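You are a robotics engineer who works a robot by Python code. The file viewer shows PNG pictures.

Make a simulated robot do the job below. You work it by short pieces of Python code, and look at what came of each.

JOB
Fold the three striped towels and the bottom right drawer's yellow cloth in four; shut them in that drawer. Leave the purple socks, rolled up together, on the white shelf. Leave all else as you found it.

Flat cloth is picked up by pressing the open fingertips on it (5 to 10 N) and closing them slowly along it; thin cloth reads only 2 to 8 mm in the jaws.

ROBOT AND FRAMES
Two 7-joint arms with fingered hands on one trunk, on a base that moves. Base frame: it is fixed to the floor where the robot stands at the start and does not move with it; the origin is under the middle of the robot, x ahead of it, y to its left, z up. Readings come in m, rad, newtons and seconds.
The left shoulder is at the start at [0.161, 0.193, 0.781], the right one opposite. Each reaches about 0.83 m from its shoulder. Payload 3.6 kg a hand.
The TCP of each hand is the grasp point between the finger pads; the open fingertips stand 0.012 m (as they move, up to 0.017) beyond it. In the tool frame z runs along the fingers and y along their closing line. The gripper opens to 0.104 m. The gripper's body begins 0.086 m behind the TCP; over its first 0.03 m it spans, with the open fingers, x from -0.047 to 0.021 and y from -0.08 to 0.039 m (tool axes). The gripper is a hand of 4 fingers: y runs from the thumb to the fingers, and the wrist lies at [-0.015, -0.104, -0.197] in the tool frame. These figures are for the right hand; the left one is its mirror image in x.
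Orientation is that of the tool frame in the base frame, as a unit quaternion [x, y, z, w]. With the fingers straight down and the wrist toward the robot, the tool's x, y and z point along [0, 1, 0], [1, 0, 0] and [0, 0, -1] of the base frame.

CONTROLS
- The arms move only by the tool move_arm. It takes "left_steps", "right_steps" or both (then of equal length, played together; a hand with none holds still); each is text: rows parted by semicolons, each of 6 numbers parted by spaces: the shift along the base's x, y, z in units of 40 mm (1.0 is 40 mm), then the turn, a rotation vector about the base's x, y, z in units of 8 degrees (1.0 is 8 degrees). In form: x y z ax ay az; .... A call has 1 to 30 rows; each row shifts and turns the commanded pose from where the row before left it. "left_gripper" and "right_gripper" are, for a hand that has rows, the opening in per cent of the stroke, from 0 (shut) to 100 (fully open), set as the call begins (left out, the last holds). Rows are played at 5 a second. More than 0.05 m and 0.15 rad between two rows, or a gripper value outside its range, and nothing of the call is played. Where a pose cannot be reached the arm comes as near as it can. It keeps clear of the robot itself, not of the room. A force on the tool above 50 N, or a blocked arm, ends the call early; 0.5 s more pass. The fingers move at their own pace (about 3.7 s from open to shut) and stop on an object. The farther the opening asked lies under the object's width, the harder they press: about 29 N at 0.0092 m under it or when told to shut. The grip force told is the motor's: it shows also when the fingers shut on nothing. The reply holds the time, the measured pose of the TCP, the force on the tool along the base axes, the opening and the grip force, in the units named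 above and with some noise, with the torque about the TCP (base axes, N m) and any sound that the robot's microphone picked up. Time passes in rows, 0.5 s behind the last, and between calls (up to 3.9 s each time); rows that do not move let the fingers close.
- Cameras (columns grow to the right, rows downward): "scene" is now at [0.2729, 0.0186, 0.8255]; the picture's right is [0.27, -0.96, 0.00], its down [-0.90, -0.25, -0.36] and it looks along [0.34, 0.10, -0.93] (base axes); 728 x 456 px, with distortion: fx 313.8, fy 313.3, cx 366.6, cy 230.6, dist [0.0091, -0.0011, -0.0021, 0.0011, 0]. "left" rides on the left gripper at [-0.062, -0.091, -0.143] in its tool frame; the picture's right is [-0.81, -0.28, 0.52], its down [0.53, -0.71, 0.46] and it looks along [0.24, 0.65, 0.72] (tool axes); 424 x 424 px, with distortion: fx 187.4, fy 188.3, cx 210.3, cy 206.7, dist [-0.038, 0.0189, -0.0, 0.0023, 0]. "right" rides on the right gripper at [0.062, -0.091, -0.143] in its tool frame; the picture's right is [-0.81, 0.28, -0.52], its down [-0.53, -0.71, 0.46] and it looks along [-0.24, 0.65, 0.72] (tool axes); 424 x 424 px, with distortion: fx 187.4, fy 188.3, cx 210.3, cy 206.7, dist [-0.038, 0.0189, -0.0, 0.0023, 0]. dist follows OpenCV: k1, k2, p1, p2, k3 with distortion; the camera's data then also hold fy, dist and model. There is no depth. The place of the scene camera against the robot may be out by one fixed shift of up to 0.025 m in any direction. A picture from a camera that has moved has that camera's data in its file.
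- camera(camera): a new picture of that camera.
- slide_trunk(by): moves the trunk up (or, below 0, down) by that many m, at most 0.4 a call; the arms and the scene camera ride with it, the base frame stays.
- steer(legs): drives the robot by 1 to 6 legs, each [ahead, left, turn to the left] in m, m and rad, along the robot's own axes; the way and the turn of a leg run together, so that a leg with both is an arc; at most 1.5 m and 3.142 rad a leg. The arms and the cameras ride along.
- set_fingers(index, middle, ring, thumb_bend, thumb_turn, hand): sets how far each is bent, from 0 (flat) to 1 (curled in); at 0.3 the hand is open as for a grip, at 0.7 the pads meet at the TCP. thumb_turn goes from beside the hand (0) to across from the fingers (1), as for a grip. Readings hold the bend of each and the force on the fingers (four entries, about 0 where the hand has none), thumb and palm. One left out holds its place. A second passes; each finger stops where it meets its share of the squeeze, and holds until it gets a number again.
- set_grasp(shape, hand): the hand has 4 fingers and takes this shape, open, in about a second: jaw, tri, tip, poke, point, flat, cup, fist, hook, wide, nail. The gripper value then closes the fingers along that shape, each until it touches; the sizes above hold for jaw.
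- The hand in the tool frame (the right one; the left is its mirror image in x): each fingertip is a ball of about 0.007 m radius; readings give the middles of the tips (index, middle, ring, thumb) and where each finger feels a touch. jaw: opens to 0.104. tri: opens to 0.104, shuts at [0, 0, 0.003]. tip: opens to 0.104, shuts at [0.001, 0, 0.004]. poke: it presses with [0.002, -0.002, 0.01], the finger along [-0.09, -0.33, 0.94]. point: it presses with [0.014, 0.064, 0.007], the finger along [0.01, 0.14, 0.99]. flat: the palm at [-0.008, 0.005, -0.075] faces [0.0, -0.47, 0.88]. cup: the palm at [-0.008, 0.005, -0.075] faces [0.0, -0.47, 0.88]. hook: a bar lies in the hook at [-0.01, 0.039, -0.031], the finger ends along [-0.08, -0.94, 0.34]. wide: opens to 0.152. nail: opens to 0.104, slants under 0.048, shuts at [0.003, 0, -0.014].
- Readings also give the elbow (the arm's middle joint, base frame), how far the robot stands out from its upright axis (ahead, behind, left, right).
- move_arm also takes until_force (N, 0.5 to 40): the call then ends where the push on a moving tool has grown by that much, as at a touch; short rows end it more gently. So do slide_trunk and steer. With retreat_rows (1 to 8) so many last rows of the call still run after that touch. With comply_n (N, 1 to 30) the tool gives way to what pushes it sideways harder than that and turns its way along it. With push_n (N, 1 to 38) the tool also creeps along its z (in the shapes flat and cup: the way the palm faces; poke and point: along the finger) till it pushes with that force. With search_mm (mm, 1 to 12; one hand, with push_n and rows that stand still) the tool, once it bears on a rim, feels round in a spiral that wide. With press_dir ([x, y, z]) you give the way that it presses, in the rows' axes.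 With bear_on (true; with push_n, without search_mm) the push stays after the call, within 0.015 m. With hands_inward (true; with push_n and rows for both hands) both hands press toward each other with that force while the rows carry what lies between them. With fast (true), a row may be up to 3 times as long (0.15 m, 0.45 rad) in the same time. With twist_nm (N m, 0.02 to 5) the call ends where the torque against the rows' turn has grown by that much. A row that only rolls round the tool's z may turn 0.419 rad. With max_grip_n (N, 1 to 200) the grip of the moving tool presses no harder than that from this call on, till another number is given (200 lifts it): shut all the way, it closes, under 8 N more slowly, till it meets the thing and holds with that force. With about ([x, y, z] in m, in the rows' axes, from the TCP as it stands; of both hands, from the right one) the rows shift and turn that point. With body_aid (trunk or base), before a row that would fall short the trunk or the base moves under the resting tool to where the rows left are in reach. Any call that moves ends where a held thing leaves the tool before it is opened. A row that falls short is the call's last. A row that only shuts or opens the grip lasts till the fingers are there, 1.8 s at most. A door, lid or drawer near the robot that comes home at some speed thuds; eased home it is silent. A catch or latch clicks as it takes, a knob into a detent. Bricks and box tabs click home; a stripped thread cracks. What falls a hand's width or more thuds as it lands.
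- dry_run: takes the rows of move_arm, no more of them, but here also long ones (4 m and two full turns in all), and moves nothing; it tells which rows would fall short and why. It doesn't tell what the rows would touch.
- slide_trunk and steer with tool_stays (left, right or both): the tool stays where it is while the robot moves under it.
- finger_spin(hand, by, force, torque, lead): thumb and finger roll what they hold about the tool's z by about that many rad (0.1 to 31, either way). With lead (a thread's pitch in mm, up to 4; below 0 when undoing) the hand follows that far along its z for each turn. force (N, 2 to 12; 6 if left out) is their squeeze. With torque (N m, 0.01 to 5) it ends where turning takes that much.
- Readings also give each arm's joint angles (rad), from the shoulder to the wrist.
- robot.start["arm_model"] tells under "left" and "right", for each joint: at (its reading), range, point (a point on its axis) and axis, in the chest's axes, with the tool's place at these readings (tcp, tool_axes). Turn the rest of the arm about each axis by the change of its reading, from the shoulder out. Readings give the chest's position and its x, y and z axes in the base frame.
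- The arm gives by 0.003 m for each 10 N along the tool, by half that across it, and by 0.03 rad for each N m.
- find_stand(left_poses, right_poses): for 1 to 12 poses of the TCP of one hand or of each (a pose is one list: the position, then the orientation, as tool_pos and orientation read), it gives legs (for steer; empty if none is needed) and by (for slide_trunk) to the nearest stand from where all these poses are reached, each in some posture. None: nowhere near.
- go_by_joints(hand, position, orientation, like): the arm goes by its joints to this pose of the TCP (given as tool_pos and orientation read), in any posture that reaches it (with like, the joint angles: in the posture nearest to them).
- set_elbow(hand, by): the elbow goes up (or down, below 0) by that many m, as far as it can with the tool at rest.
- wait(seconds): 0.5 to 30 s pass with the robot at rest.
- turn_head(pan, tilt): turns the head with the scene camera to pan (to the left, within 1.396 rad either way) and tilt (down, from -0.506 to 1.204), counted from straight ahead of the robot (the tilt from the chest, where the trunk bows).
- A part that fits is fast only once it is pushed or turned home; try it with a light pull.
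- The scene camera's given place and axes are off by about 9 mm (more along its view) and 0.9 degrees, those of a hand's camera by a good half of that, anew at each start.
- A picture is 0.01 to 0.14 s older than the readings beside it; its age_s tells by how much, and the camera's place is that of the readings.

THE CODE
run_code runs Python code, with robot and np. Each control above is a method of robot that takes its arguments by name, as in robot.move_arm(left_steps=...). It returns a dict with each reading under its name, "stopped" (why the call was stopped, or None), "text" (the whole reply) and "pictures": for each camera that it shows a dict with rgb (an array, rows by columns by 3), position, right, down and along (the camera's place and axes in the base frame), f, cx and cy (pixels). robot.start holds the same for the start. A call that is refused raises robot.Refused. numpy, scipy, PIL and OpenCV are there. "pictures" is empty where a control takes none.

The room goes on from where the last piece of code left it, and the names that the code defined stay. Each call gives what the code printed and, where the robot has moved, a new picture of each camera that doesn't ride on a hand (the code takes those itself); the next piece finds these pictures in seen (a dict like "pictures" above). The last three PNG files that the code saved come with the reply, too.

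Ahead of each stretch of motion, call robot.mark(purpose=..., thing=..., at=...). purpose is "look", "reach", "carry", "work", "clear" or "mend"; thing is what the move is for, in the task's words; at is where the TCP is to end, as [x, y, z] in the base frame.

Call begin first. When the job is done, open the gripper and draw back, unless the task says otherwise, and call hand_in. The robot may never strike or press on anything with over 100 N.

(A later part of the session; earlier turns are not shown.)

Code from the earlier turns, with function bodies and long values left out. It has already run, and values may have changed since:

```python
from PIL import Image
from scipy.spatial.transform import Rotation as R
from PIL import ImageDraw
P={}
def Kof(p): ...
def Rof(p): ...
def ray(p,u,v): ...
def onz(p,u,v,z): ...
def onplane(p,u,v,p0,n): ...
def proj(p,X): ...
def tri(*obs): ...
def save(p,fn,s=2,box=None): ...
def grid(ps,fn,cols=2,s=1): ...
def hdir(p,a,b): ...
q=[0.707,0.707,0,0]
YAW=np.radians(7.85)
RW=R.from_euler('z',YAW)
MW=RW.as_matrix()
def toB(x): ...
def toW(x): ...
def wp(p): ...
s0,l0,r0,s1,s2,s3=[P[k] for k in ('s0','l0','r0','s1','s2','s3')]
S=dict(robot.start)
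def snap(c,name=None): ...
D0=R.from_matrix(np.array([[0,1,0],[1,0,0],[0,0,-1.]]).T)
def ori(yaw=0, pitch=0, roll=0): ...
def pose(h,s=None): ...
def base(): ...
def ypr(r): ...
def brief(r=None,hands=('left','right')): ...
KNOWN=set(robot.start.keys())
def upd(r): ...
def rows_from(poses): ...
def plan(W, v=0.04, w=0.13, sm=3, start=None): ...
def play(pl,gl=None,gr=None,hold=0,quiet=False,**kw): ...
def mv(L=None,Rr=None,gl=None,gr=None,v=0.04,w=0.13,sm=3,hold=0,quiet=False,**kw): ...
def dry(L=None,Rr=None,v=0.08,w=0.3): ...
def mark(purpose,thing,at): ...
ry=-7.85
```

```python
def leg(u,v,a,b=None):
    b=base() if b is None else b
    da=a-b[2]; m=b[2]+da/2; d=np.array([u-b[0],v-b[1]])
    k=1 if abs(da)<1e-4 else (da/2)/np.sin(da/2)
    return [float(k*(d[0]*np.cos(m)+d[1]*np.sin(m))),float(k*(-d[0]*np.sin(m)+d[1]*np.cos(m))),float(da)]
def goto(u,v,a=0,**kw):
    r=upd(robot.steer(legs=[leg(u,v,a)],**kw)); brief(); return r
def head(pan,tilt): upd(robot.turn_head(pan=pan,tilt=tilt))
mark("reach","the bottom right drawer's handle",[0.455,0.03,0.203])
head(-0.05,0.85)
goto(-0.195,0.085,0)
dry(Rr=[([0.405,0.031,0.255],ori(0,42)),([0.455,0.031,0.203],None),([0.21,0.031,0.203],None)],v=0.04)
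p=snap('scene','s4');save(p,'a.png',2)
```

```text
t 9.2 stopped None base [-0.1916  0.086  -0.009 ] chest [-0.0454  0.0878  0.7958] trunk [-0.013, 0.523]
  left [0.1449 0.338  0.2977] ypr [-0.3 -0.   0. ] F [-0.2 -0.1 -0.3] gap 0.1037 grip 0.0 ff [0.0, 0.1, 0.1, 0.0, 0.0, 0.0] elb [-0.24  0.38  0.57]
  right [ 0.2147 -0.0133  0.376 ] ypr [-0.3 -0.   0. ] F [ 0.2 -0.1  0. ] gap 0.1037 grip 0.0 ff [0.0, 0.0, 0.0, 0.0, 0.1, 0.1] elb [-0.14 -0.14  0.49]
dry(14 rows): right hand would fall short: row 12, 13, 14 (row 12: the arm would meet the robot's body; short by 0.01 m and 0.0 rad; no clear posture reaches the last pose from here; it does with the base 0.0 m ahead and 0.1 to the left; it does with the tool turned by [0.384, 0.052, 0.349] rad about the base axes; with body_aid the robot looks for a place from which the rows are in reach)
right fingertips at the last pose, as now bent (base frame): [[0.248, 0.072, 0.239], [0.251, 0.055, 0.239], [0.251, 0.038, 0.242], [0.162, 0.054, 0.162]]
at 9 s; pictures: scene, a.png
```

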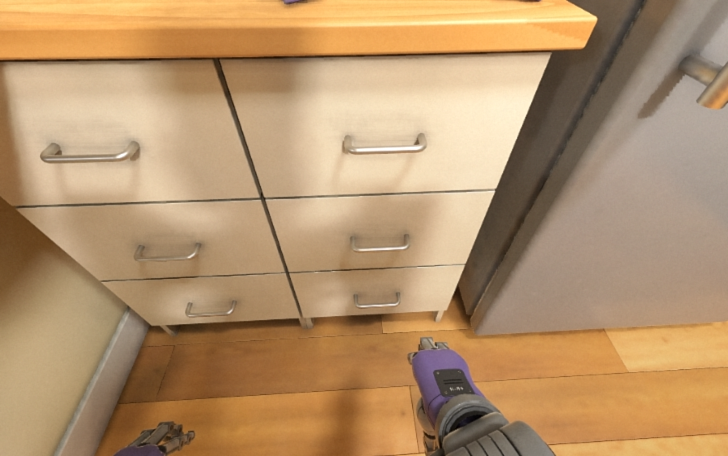

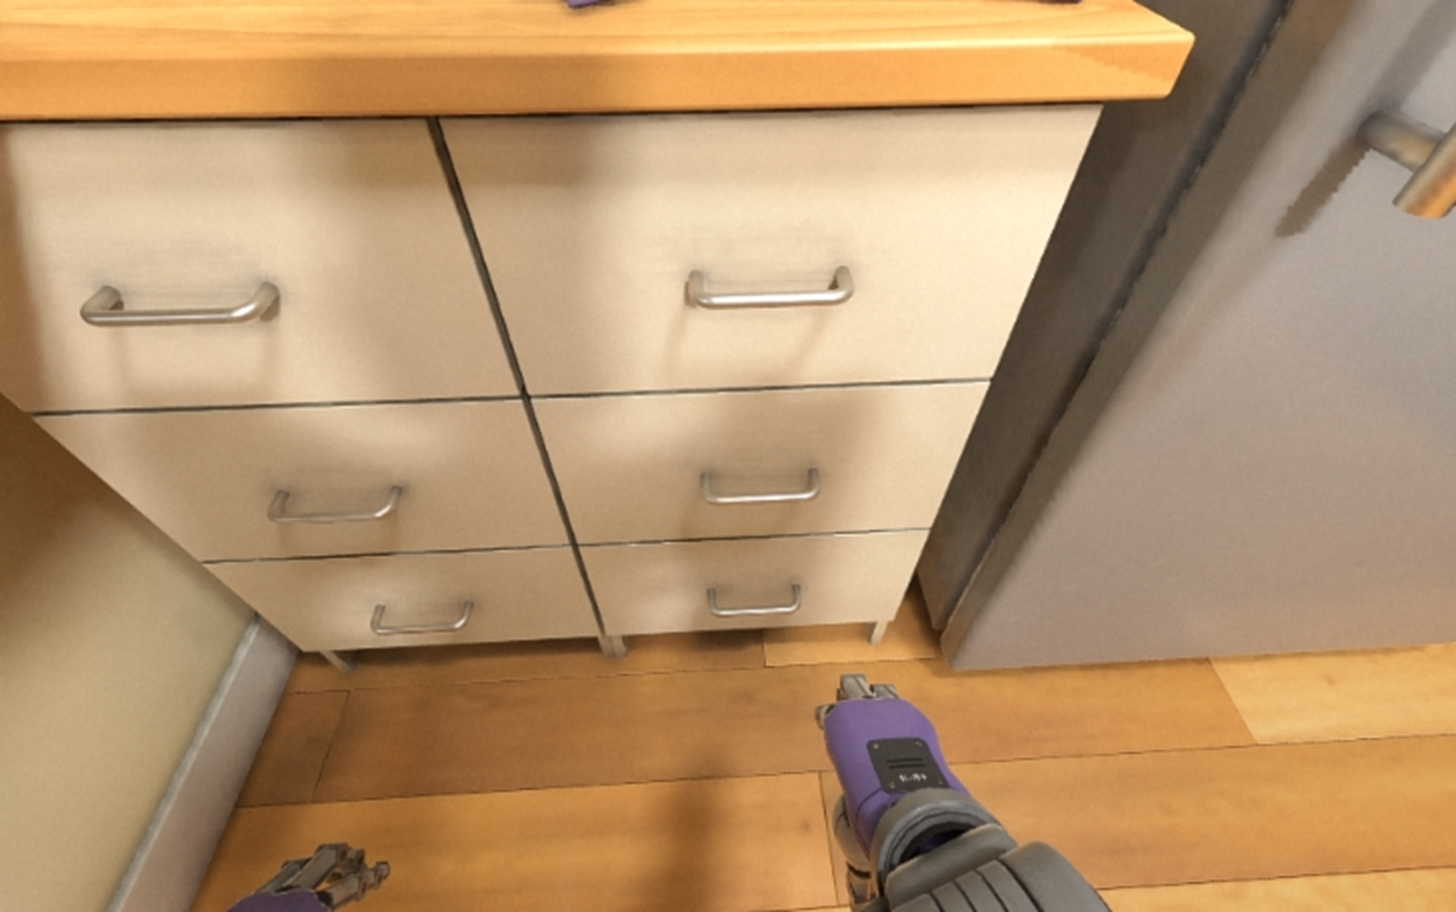

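```python
mv(Rr=[([0.405,0.031,0.250],ori(0,44))],gr=38)
p=snap('right','r1'); 
print(S['right_fingertips'])
im=Image.fromarray(p['rgb']).resize((1272,1272),Image.LANCZOS);d=ImageDraw.Draw(im)
for X in [(0.483,0.073,0.204),(0.483,-0.0275,0.203),(0.455,0.06,0.203),(0.455,-0.015,0.203)]:
    u,v=proj(p,X)[0]*3+1; d.ellipse([u-4,v-4,u+4,v+4],outline='red')
im.save('a.png')
```

```text
>> right joints allow a turn about the tool's z of: [0.175, -2.269]
t 12.0 stopped None base [-0.1914  0.089  -0.011 ] chest [-0.046   0.088   0.7956] trunk [-0.013, 0.523]
  right [0.4039 0.0319 0.2498] ypr [ 0.1 44.1 -0.1] F [-0.4  0.2  1.5] gap 0.0393 grip 0.2 ff [0.0, 0.0, 0.0, 0.0, 0.0, 0.0] elb [ 0.02 -0.15  0.48]
[[0.0056, 0.0271, 0.0042], [-0.0116, 0.0276, 0.0042], [-0.0266, 0.0268, -0.0001], [-0.0002, -0.0267, 0.0031]]
at 12 s; pictures: scene, a.png
```

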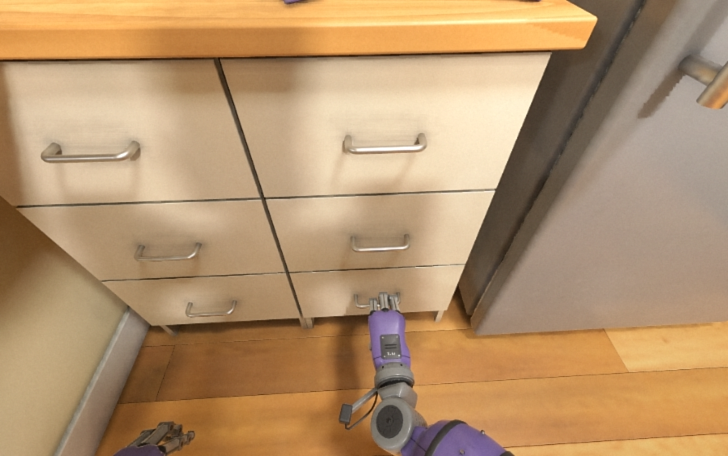

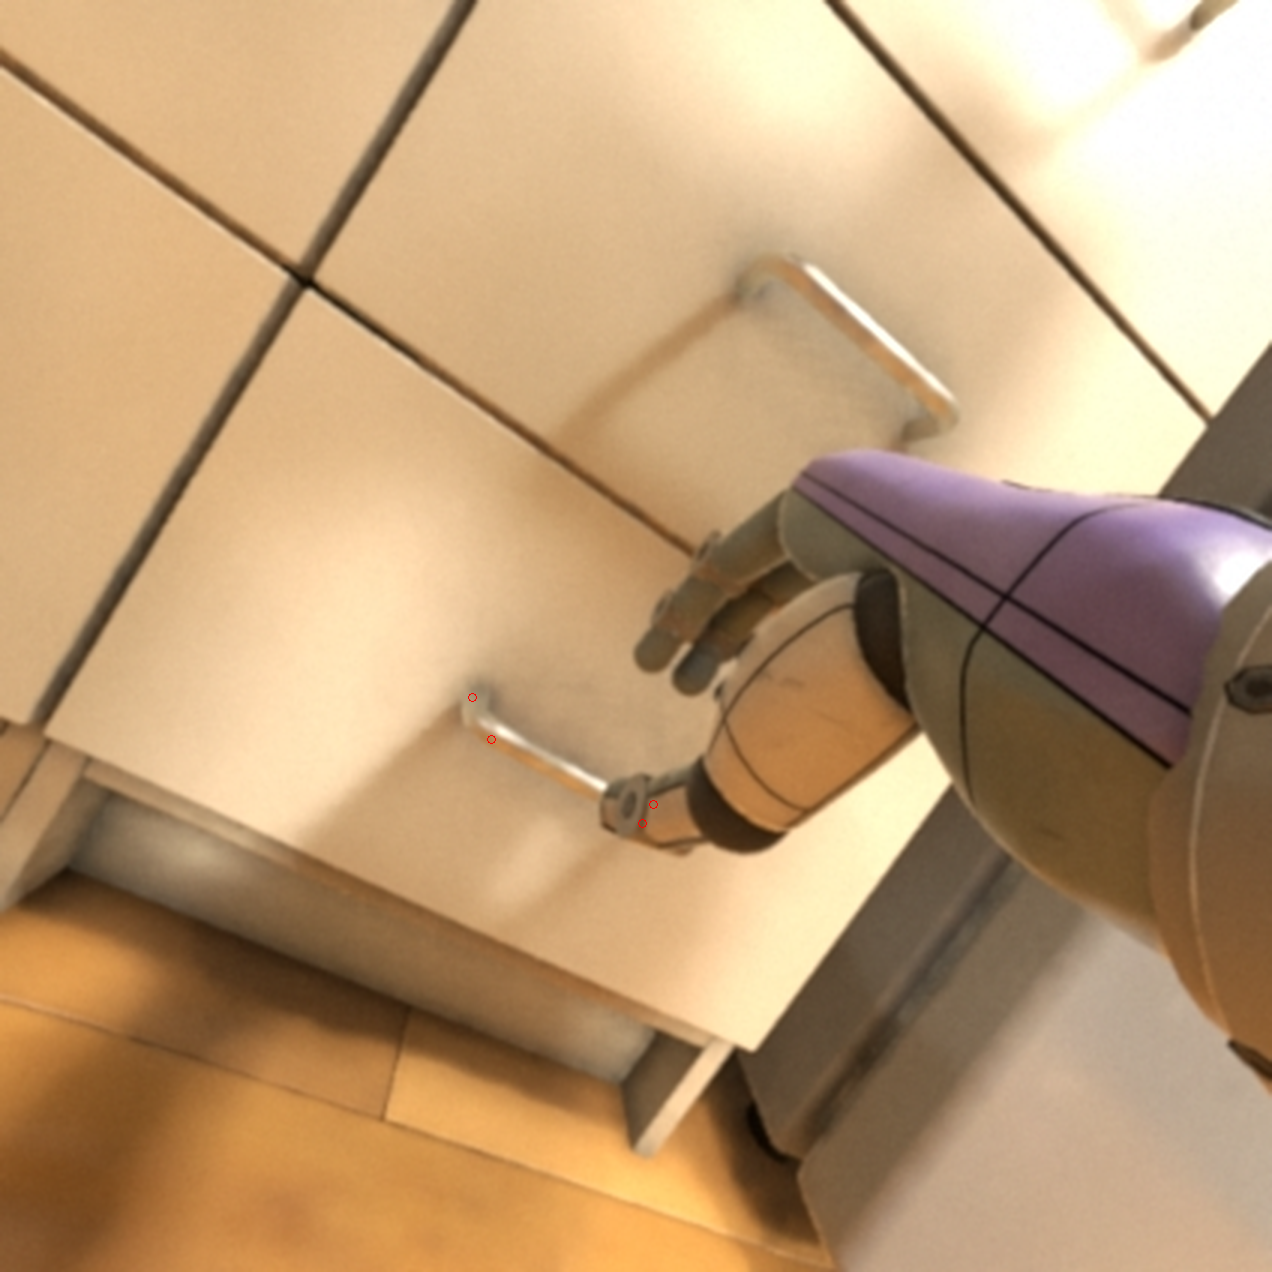

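```python
def tipsW(h,s=None):
    s=s or S; p,o=pose(h,s); return p+o.apply(np.array(s[h+'_fingertips']))
print(proj(P['r1'],tipsW('right'))*3+1)
mv(Rr=[([0.438,0.030,0.221],None)],gr=27,v=0.02)
mv(Rr=[([0.457,0.030,0.201],None)],v=0.006,sm=1,until_force=6)
mv(Rr=[(None,None)],gr=0,hold=3,sm=1)
print(S['right_fingertips'])
p=snap('right','r2');save(p,'a.png',2)
```

```text
[[638.1605 658.2139]
 [677.2855 682.1616]
 [716.7665 700.688 ]
 [606.7811 807.3107]]
>> right joints allow a turn about the tool's z of: [0.698, -5.411]
t 13.4 stopped None base [-0.1914  0.089  -0.011 ] chest [-0.046   0.0881  0.7955] trunk [-0.013, 0.523]
  right [0.4385 0.0294 0.2214] ypr [ 0.1 44.2 -0.1] F [-0.3  0.3  1.6] gap 0.0296 grip 0.0 ff [0.0, 0.0, 0.0, 0.1, 0.1, 0.0] elb [ 0.06 -0.12  0.48]
>> right_touch: [-, [-0.0104, 0.04, -0.0013], -, -] | right joints allow a turn about the tool's z of: [0.349, -2.269]
t 14.8 stopped None base [-0.1914  0.089  -0.011 ] chest [-0.0461  0.0881  0.7956] trunk [-0.013, 0.523]
  right [0.4559 0.03   0.2013] ypr [ 0.  44.3 -0.2] F [-3.1 -0.3  2.6] gap 0.0294 grip 0.1 ff [0.0, 2.8, 0.0, 0.0, 0.1, 0.1] elb [ 0.09 -0.09  0.49]
>> left_mean force: [-0.22, -0.08, -0.18] | right_mean force: [2.7, 0.66, 1.38] | right_touch: [[0.0062, 0.0054, -0.0039], [-0.0124, 0.0042, -0.0016], [-0.0264, 0.0051, -0.0031], [0.0007, -0.0025, -0.0042]] | right joints allow a turn about the tool's z of: [0.349, -2.269]
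t 17.2 stopped None base [-0.1913  0.089  -0.011 ] chest [-0.0453  0.0881  0.7954] trunk [-0.013, 0.523]
  right [0.4582 0.0294 0.1985] ypr [ 0.2 43.9 -0.1] F [ 9.4  1.3 -1.4] gap 0.0 grip 29.0 ff [16.8, 6.8, 3.6, 0.0, 25.5, 0.0] elb [ 0.09 -0.08  0.5 ]
[[0.0067, 0.0048, 0.0046], [-0.0126, 0.0031, 0.0033], [-0.0268, 0.009, 0.0004], [-0.0002, -0.0059, 0.0014]]
at 17 s; pictures: scene, a.png
```

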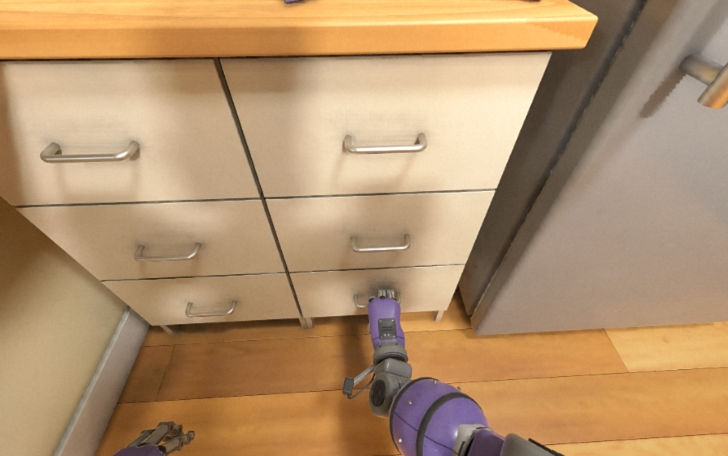

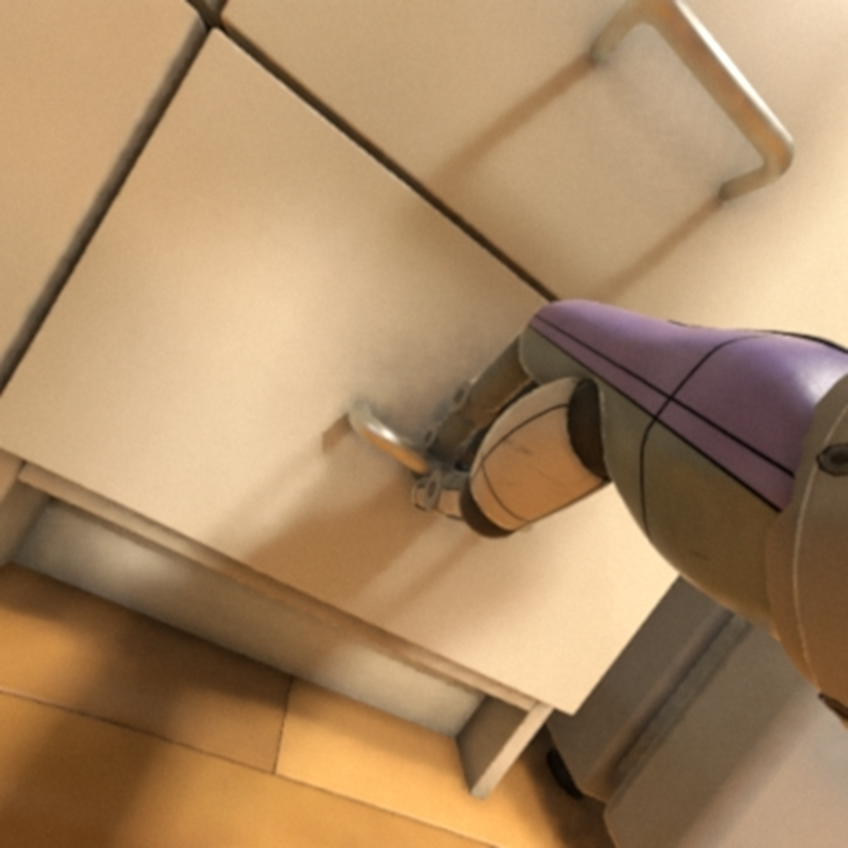

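```python
mark("work","pull the bottom right drawer open",[0.245,0.03,0.2])
p0,o0=pose('right')
mv(Rr=[(p0+[-0.02,0,0],None),([0.245,p0[1],p0[2]],None)],v=[0.007,0.018],comply_n=8)
p=snap('scene','s5');save(p,'a.png',2)
```

```text
>> right_touch: [[0.0079, 0.0063, -0.0112], [-0.0097, 0.0022, -0.0042], [-0.0278, 0.005, -0.007], [0.0003, -0.0025, -0.005]] | right joints allow a turn about the tool's z of: [0.0, -1.396] | stops so far: 1 | stopped in row 10 (right hand): the arm was blocked (hand on something outside); the commanded pose is now the measured one
t 20.0 stopped stopped in row 10 (right hand): the arm was blocked (hand on something outside); the commanded pose is now the measured one base [-0.1916  0.0889 -0.011 ] chest [-0.0455  0.0879  0.7951] trunk [-0.013, 0.524]
  right [0.3627 0.0291 0.1946] ypr [ 0.1 43.8 -0. ] F [ 3.3  1.2 -2.1] gap 0.0 grip 29.3 ff [4.6, 4.9, 1.4, 0.0, 25.8, 0.0] elb [ 0.03 -0.14  0.48]
at 20 s; pictures: scene, a.png
```

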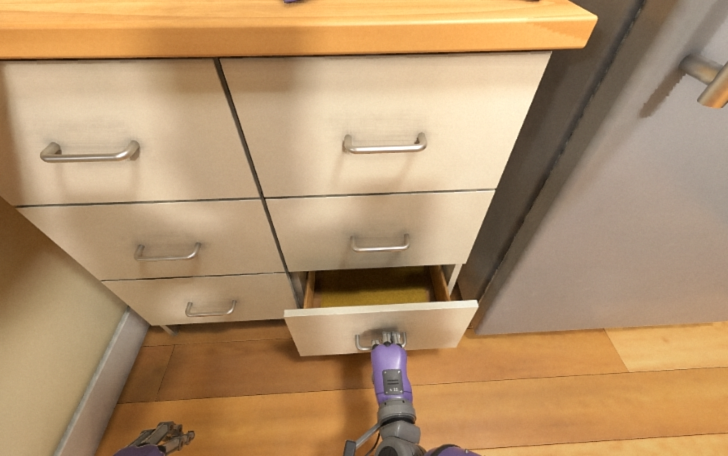

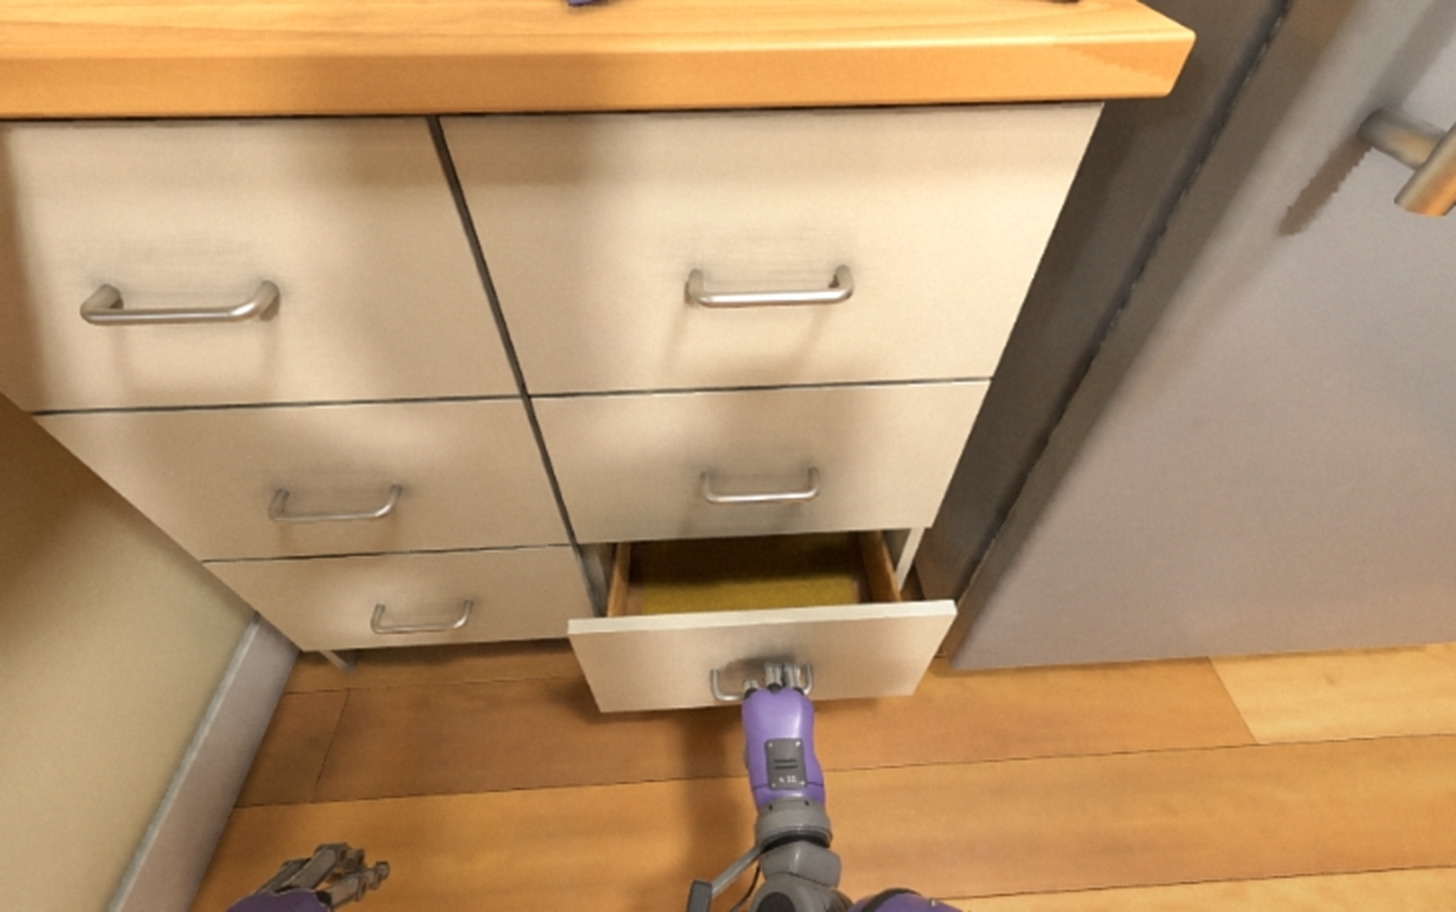

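```python
print(S['right_joint angles'],S['right_torque'])
p0,o0=pose('right')
dry(Rr=[([0.245,p0[1],p0[2]],None)],v=0.012)
dry(Rr=[([0.2,p0[1],p0[2]],ori(0,30))],v=0.012)
AM=robot.start['arm_model']
def fk(h,q,chest=None):
    m=AM[h]; Rm=np.eye(3); t=np.zeros(3); pts=[]
    for i in range(7):
        pt=np.array(m['point'][i]); ax=np.array(m['axis'][i]); ax=ax/np.linalg.norm(ax)
        pts.append(Rm@pt+t)
        Ri=R.from_rotvec(ax*(q[i]-m['at'][i])).as_matrix()
        t=t+Rm@(pt-Ri@pt); Rm=Rm@Ri
    p=Rm@np.array(m['tcp'])+t; O=Rm@np.array(m['tool_axes']).T
    c,C=chest or (toW(S['chest position']),MW.T@np.array(S['chest axes']).T)
    return c+C@p,R.from_matrix(C@O),[c+C@x for x in pts]
a,b,c=fk('right',S['right_joint angles']);print(a,ypr(b),np.array(c))
```

```text
[0.988, 0.202, -1.148, 0.953, -1.59, -0.995, 2.33] [-0.02, 0.24, 0.0]
dry(10 rows): right hand would fall short: row 6, 7, 8, 9, 10 (row 6: the arm would meet the robot's body; short by 0.012 m and 0.0 rad; no clear posture reaches the last pose from here; it does with the base 0.0 m ahead and 0.1 to the left; it does with the tool turned by [0.209, 0.401, 0.262] rad about the base axes; with body_aid the robot looks for a place from which the rows are in reach)
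right fingertips at the last pose, as now bent (base frame): [[0.243, 0.07, 0.198], [0.241, 0.052, 0.198], [0.246, 0.036, 0.205], [0.237, 0.063, 0.196]]
dry(14 rows): right hand would fall short: row 8, 9, 10, 11, 12, 13, 14 (row 8: the arm would meet the robot's body; short by 0.012 m and 0.017 rad; no clear posture reaches the last pose from here; it does with the base 0.0 m ahead and 0.1 to the left; it does with the tool turned by [0.262, 0.419, 0.192] rad about the base axes; with body_aid the robot looks for a place from which the rows are in reach)
right fingertips at the last pose, as now bent (base frame): [[0.199, 0.064, 0.197], [0.197, 0.046, 0.198], [0.203, 0.029, 0.204], [0.193, 0.056, 0.196]]
[0.3628 0.0296 0.195 ] [ 0.1 43.8  0. ] [[-0.0327 -0.0367  0.7803]
 [-0.0331 -0.1047  0.7803]
 [-0.019  -0.1236  0.6897]
 [ 0.0266 -0.1416  0.4749]
 [ 0.0638 -0.1053  0.3933]
 [ 0.1508  0.0142  0.2648]
 [ 0.2051  0.0143  0.2561]]
at 20 s; pictures: scene
```

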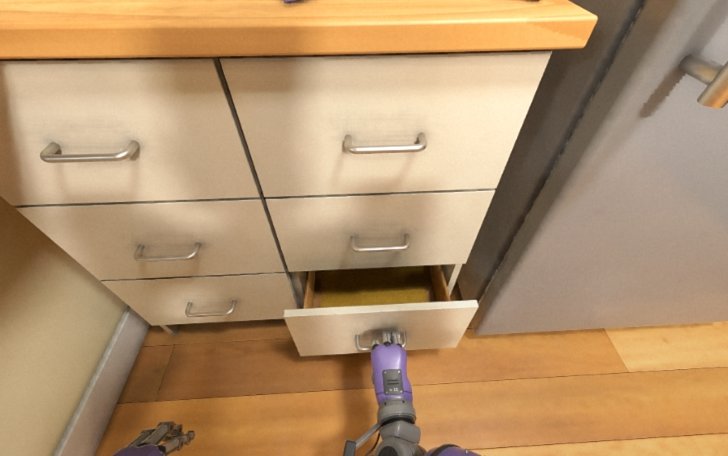

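```python
mark("work","pull the bottom right drawer open",[0.16,0.03,0.195])
b=base()
r=upd(robot.steer(legs=[leg(b[0]-0.21,b[1],b[2])],until_force=15)); brief()
p=snap('scene','s6');save(p,'a.png',2)
```

```text
>> right_touch: [[0.007, 0.0072, -0.0098], [-0.0088, 0.0019, -0.0033], [-0.0267, 0.005, -0.0065], [-0.0009, -0.0021, -0.0051]] | stops so far: 1
t 24.6 stopped None base [-0.4023  0.0898 -0.006 ] chest [-0.2553  0.0866  0.7951] trunk [-0.012, 0.524]
  left [-0.0656  0.337   0.2975] ypr [-0.3 -0.   0. ] F [-0.1  0.1 -0.3] gap 0.1037 grip 0.0 ff [0.1, 0.1, 0.0, 0.0, 0.0, 0.1] elb [-0.45  0.38  0.57]
  right [0.1568 0.0288 0.1951] ypr [ 0.1 43.8  0.1] F [12.5  4.1 -3.8] gap 0.0 grip 29.2 ff [22.5, 7.7, 2.1, 0.0, 29.8, 0.0] elb [-0.18 -0.14  0.48]
at 25 s; pictures: scene, a.png
```

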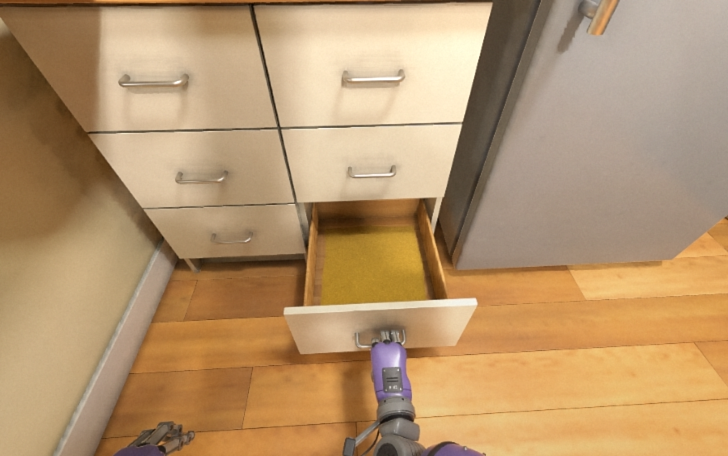

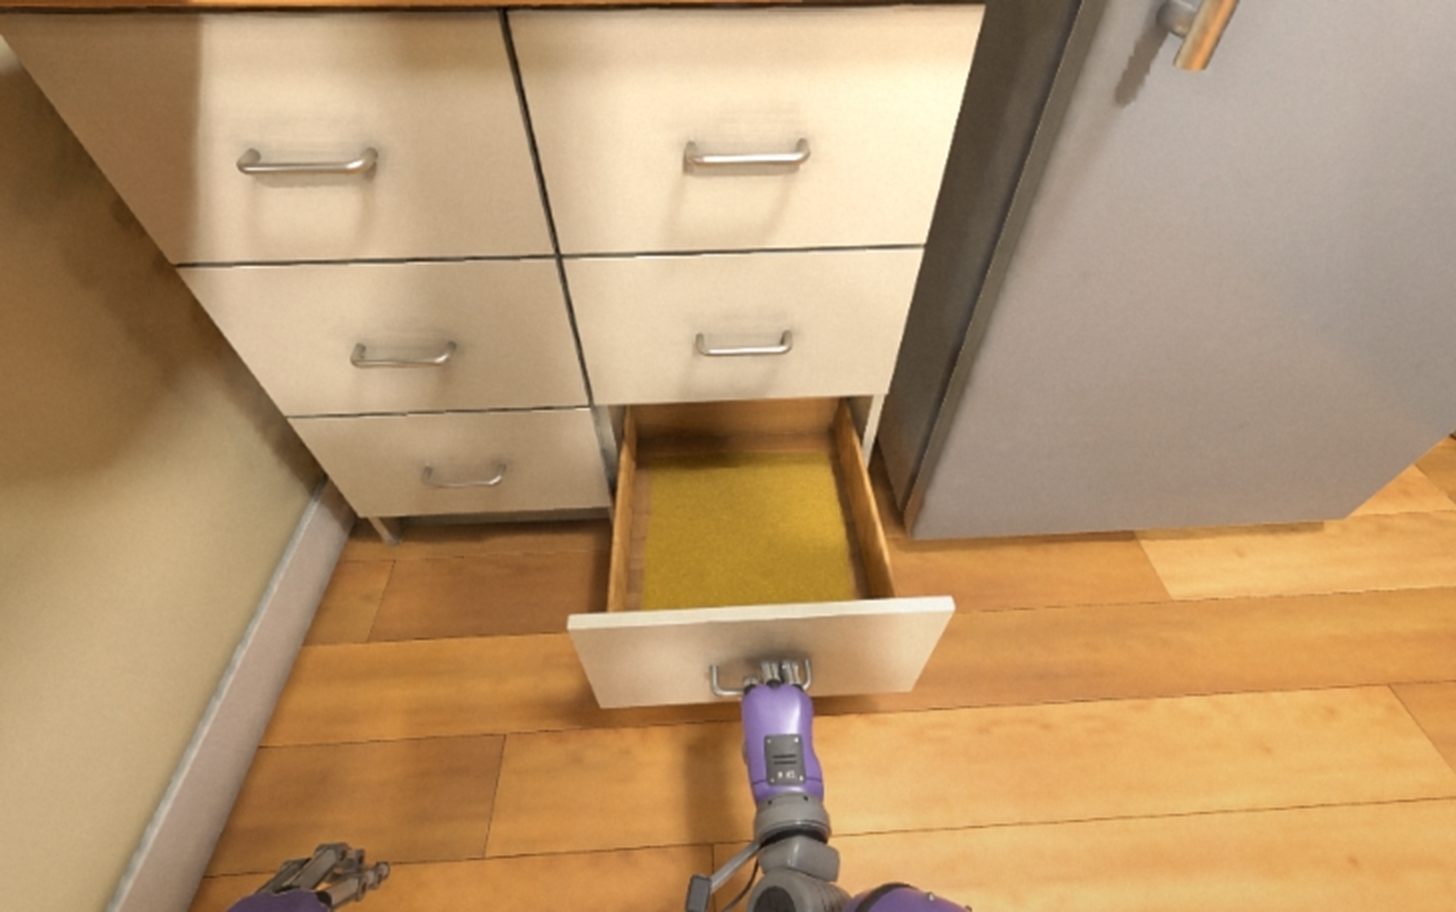

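```python
s6=P['s6']
for z in (0.13,0.15): print(z,[onz(s6,a/2,b/2,z)[:2] for a,b in [(652,460),(829,453),(643,608),(856,598),(637,448),(835,438)]])
print('front top',[onplane(s6,a/2,b/2,[0.185,0,0],[1,0,0]) for a,b in [(568,629),(954,609),(603,708),(912,690)]])
print('side top',[onplane(s6,a/2,b/2,[0.484,0,0],[1,0,0]) for a,b in [(630,438),(856,426),(595,406),(886,394)]])
mark("clear","the bottom right drawer's handle",[0.07,-0.09,0.42])
p0,o0=pose('right')
mv(Rr=[(p0+[0.002,0,0],None)],gr=28,hold=3,sm=1,quiet=True)
pl,ol=pose('left')
dry(L=[(pl+[0,0,0.03],None),([0.02,0.23,0.43],ori(0,0))],Rr=[(p0+[-0.035,0,0.04],None),([0.07,-0.06,0.43],ori(0,0))])
```

```text
0.13 [array([0.5523, 0.1696]), array([ 0.5514, -0.1049]), array([0.2997, 0.1739]), array([ 0.2988, -0.1001]), array([0.5788, 0.1939]), array([ 0.5828, -0.1194])]
0.15 [array([0.5345, 0.1672]), array([ 0.5336, -0.0998]), array([0.2889, 0.1713]), array([ 0.288 , -0.0952]), array([0.5603, 0.1907]), array([ 0.5641, -0.1139])]
front top [array([0.185 , 0.2204, 0.3086]), array([ 0.185 , -0.1469,  0.3092]), array([0.185 , 0.2195, 0.1038]), array([ 0.185 , -0.15  ,  0.1067])]
side top [array([0.484 , 0.1848, 0.2524]), array([ 0.484 , -0.1157,  0.2577]), array([0.484 , 0.2208, 0.3126]), array([ 0.484 , -0.1456,  0.3137])]
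>> left_mean force: [-0.06, 0.11, -0.18] | right_mean force: [-1.68, 0.28, 0.68] | right_touch: [[0.0065, 0.0245, 0.0087], [-0.0107, 0.0349, -0.0011], [-0.0284, 0.0403, -0.007], -] | right joints allow a turn about the tool's z of: [0.0, -2.269] | stops so far: 1
dry(4 rows): left hand would fall short: row 3, 4 (row 3: joint 4 at its end (1 is at the shoulder); short by 0.051 m and 0.0 rad; the last pose is in reach with the trunk moved by 0.05 m; with body_aid the robot looks for a place from which the rows are in reach)
left fingertips at the last pose, as now bent (base frame): [[0.046, 0.233, 0.427], [0.045, 0.25, 0.426], [0.044, 0.267, 0.43], [-0.07, 0.223, 0.428]]
right fingertips at the last pose, as now bent (base frame): [[0.099, -0.04, 0.428], [0.096, -0.058, 0.43], [0.106, -0.073, 0.432], [0.057, -0.052, 0.429]]
at 26 s; pictures: scene
```

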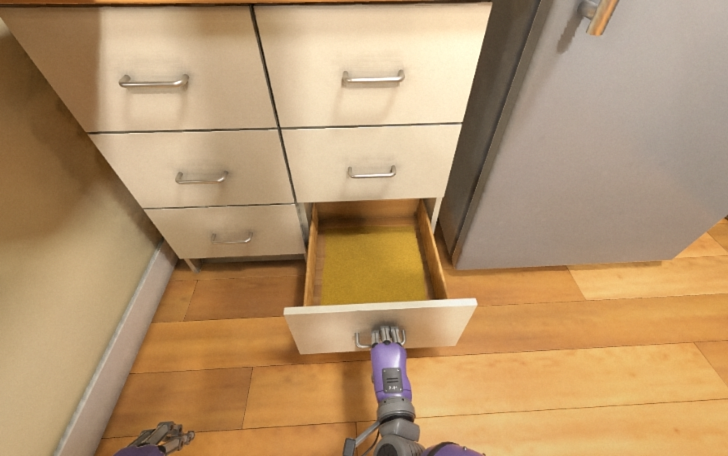

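```python
p0,o0=pose('right');pl,ol=pose('left')
mv(L=[(pl+[0,0,0.02],None),([0.03,0.25,0.365],ori(0,0))],Rr=[(p0+[-0.035,0,0.04],None),([0.04,-0.075,0.365],ori(0,0))],gl=45,gr=45)
mark("reach","the yellow cloth",[0.3,0.18,0.365])
head(0,1.2)
goto(-0.145,0.028,0)
p=snap('scene','s7');save(p,'a.png',2)
grid([snap('left','l7'),snap('right','r7')],'b.png',2,2)
```

```text
>> left joints allow a turn about the tool's z of: [5.061, -0.175] | right joints allow a turn about the tool's z of: [1.047, -5.061] | stops so far: 1
t 28.7 stopped None base [-0.4021  0.0898 -0.006 ] chest [-0.2557  0.0867  0.7953] trunk [-0.012, 0.524]
  left [0.0303 0.2498 0.3651] ypr [-0.3 -0.   0. ] F [-0.1  0.   0.3] gap 0.0465 grip 0.0 ff [0.0, 0.1, 0.0, 0.0, 0.0, 0.0] elb [-0.34  0.35  0.49]
  right [ 0.0429 -0.0742  0.3676] ypr [0.  0.3 0.2] F [ 0.2 -0.2 -0.1] gap 0.0476 grip 0.0 ff [0.0, 0.0, 0.1, 0.0, 0.0, 0.0] elb [-0.18 -0.35  0.6 ]
>> stops so far: 1
>> stops so far: 1
t 32.0 stopped None base [-0.1453  0.0249  0.003 ] chest [0.0019 0.0272 0.7953] trunk [-0.012, 0.524]
  left [0.2865 0.1926 0.3651] ypr [ 0.7 -0.   0. ] F [-0.2  0.1  0.1] gap 0.0465 grip 0.0 ff [0.0, 0.0, 0.0, 0.0, 0.0, 0.1] elb [-0.09  0.28  0.49]
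  right [ 0.3018 -0.1317  0.3672] ypr [0.6 0.3 0.2] F [0.2 0.1 0.1] gap 0.0476 grip 0.1 ff [0.0, 0.1, 0.0, 0.1, 0.1, 0.0] elb [ 0.08 -0.41  0.6 ]
at 32 s; pictures: scene, a.png, b.png
```

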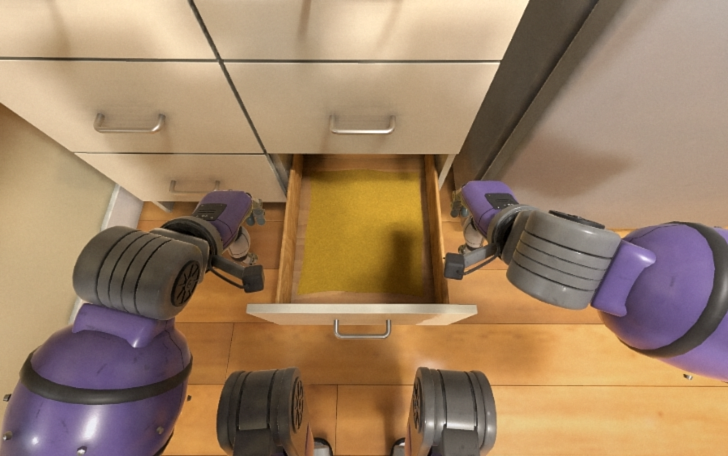

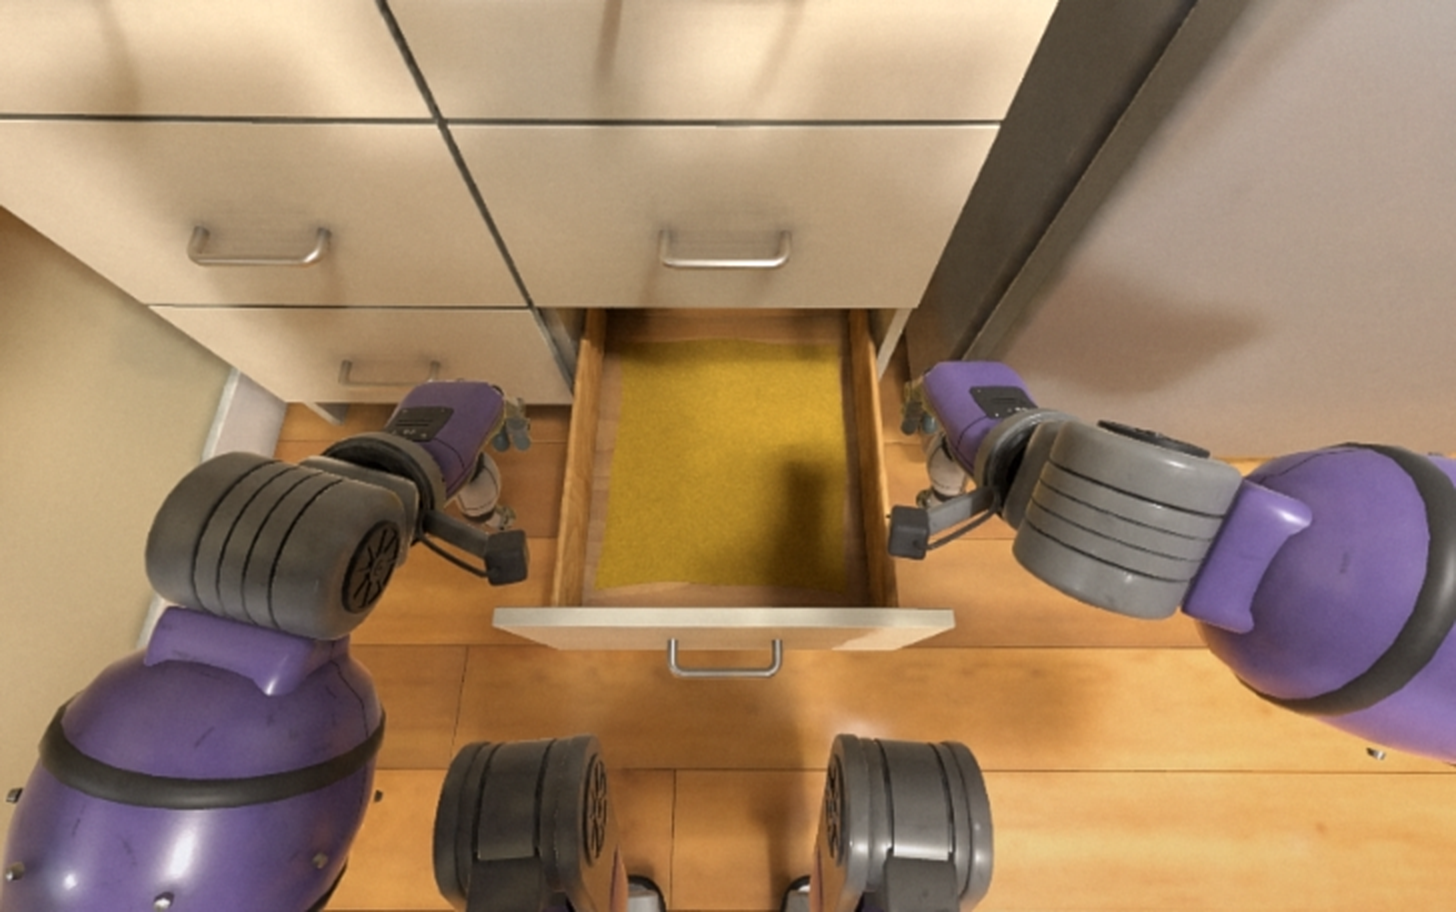

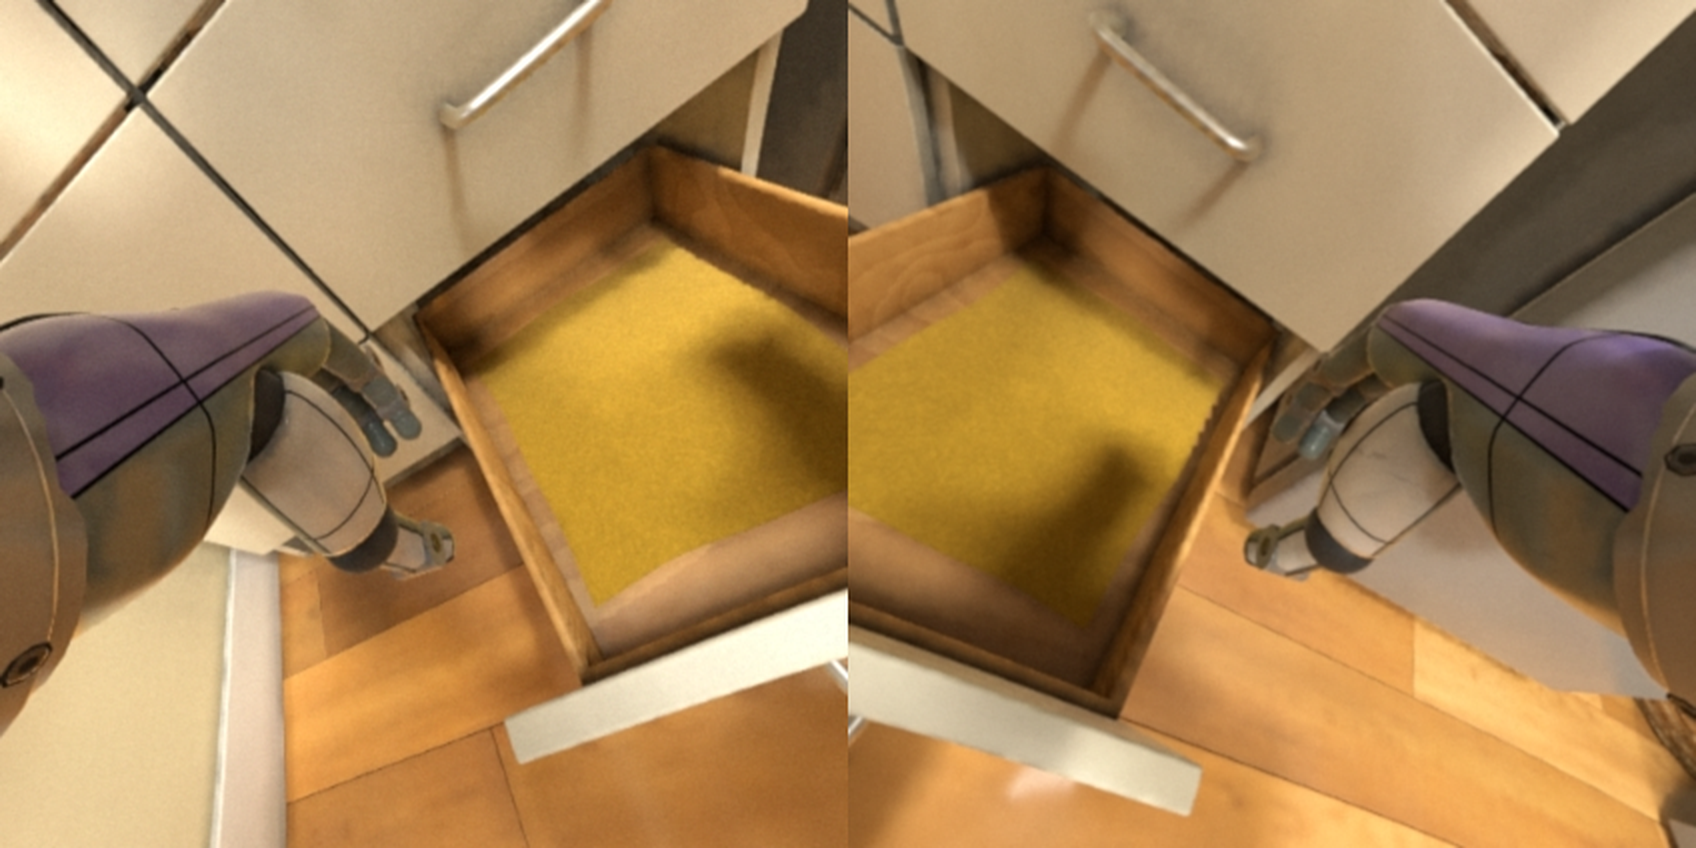

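```python
s7,l7,r7=P['s7'],P['l7'],P['r7']
def H(a,b): return ((a+.5)/2-.5,(b+.5)/2-.5)
F={'cloth far R':[(l7,*H(673,245)),(r7,*H(1233-848,378)),(s7,*H(840,345))],
'cloth far L':[(l7,*H(477,367)),(r7,*H(1030-848,260)),(s7,*H(620,345))],
'cloth near L':[(l7,*H(596,606)),(s7,*H(596,588))],
'cloth near R':[(r7,*H(1090-848,630)),(s7,*H(843,592))],
'back top R':[(l7,*H(655,146)),(r7,*H(1277-848,327))],
'back top L':[(l7,*H(418,316)),(r7,*H(1048-848,166))],
'back floor R':[(l7,*H(655,219)),(r7,*H(1246-848,366))],
'front top L out':[(l7,*H(520,763)),(s7,*H(494,626))],
'front top R out':[(r7,*H(1191-848,815)),(s7,*H(954,627))],
'mid front bot L':[(l7,*H(372,333)),(r7,*H(903-848,48)),(s7,*H(535,306))],
'mid front bot R':[(l7,*H(805,8)),(r7,*H(1322-848,352)),(s7,*H(918,307))],
}
for k,o in F.items(): print(k,tri(*o), tri(*o[:2])[0] if len(o)==3 else '')
def overlay(p,pts,fn=None,s=3,box=None,col='red',lines=()):
    im=Image.fromarray(p['rgb']); x0,y0=0,0
    if box: im=im.crop(box); x0,y0=box[:2]
    im=im.resize((int(im.width*s),int(im.height*s)),Image.LANCZOS); d=ImageDraw.Draw(im)
    f=lambda X:(proj(p,X)-[x0,y0]+.5)*s-.5
    if len(pts):
        for u,v in f(pts): d.ellipse([u-3,v-3,u+3,v+3],outline=col)
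    for l in lines: d.line([tuple(x) for x in f(l)],fill='cyan')
    if fn: im.save(fn)
    return im
overlay(s7,np.r_[tipsW('left'),tipsW('right'),[l7['position'],r7['position']]],'a.png',5,(220,170,500,310))
a=overlay(l7,tipsW('left'),None,6,(150,170,250,310));b=overlay(r7,tipsW('right'),None,6,(174,170,274,310))
Image.fromarray(np.hstack([a,b])).save('b.png')
```

```text
cloth far R (array([ 0.5714, -0.1199,  0.1141]), [0.0118, 0.0132, 0.0094]) [ 0.5795 -0.1283  0.1045]
cloth far L (array([0.5708, 0.1709, 0.1071]), [0.0075, 0.0047, 0.0091]) [0.5552 0.162  0.1204]
cloth near L (array([0.2338, 0.1606, 0.222 ]), [0.0021, 0.0021]) 
cloth near R (array([ 0.2521, -0.1143,  0.0704]), [0.0132, 0.0132]) 
back top R (array([ 0.6041, -0.1329,  0.2164]), [0.0025, 0.0025]) 
back top L (array([0.6155, 0.1898, 0.2045]), [0.0012, 0.0012]) 
back floor R (array([ 0.6231, -0.1383,  0.1081]), [0.0037, 0.0037]) 
front top L out (array([0.1845, 0.2003, 0.3469]), [0.0052, 0.0052]) 
front top R out (array([ 0.1874, -0.1362,  0.3622]), [0.0064, 0.0064]) 
mid front bot L (array([0.4972, 0.221 , 0.3039]), [0.0041, 0.0039, 0.0033]) [0.4909 0.2156 0.3075]
mid front bot R (array([ 0.487 , -0.1552,  0.3154]), [0.0019, 0.0054, 0.0071]) [ 0.4904 -0.1616  0.3121]
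at 32 s; pictures: a.png, b.png
```

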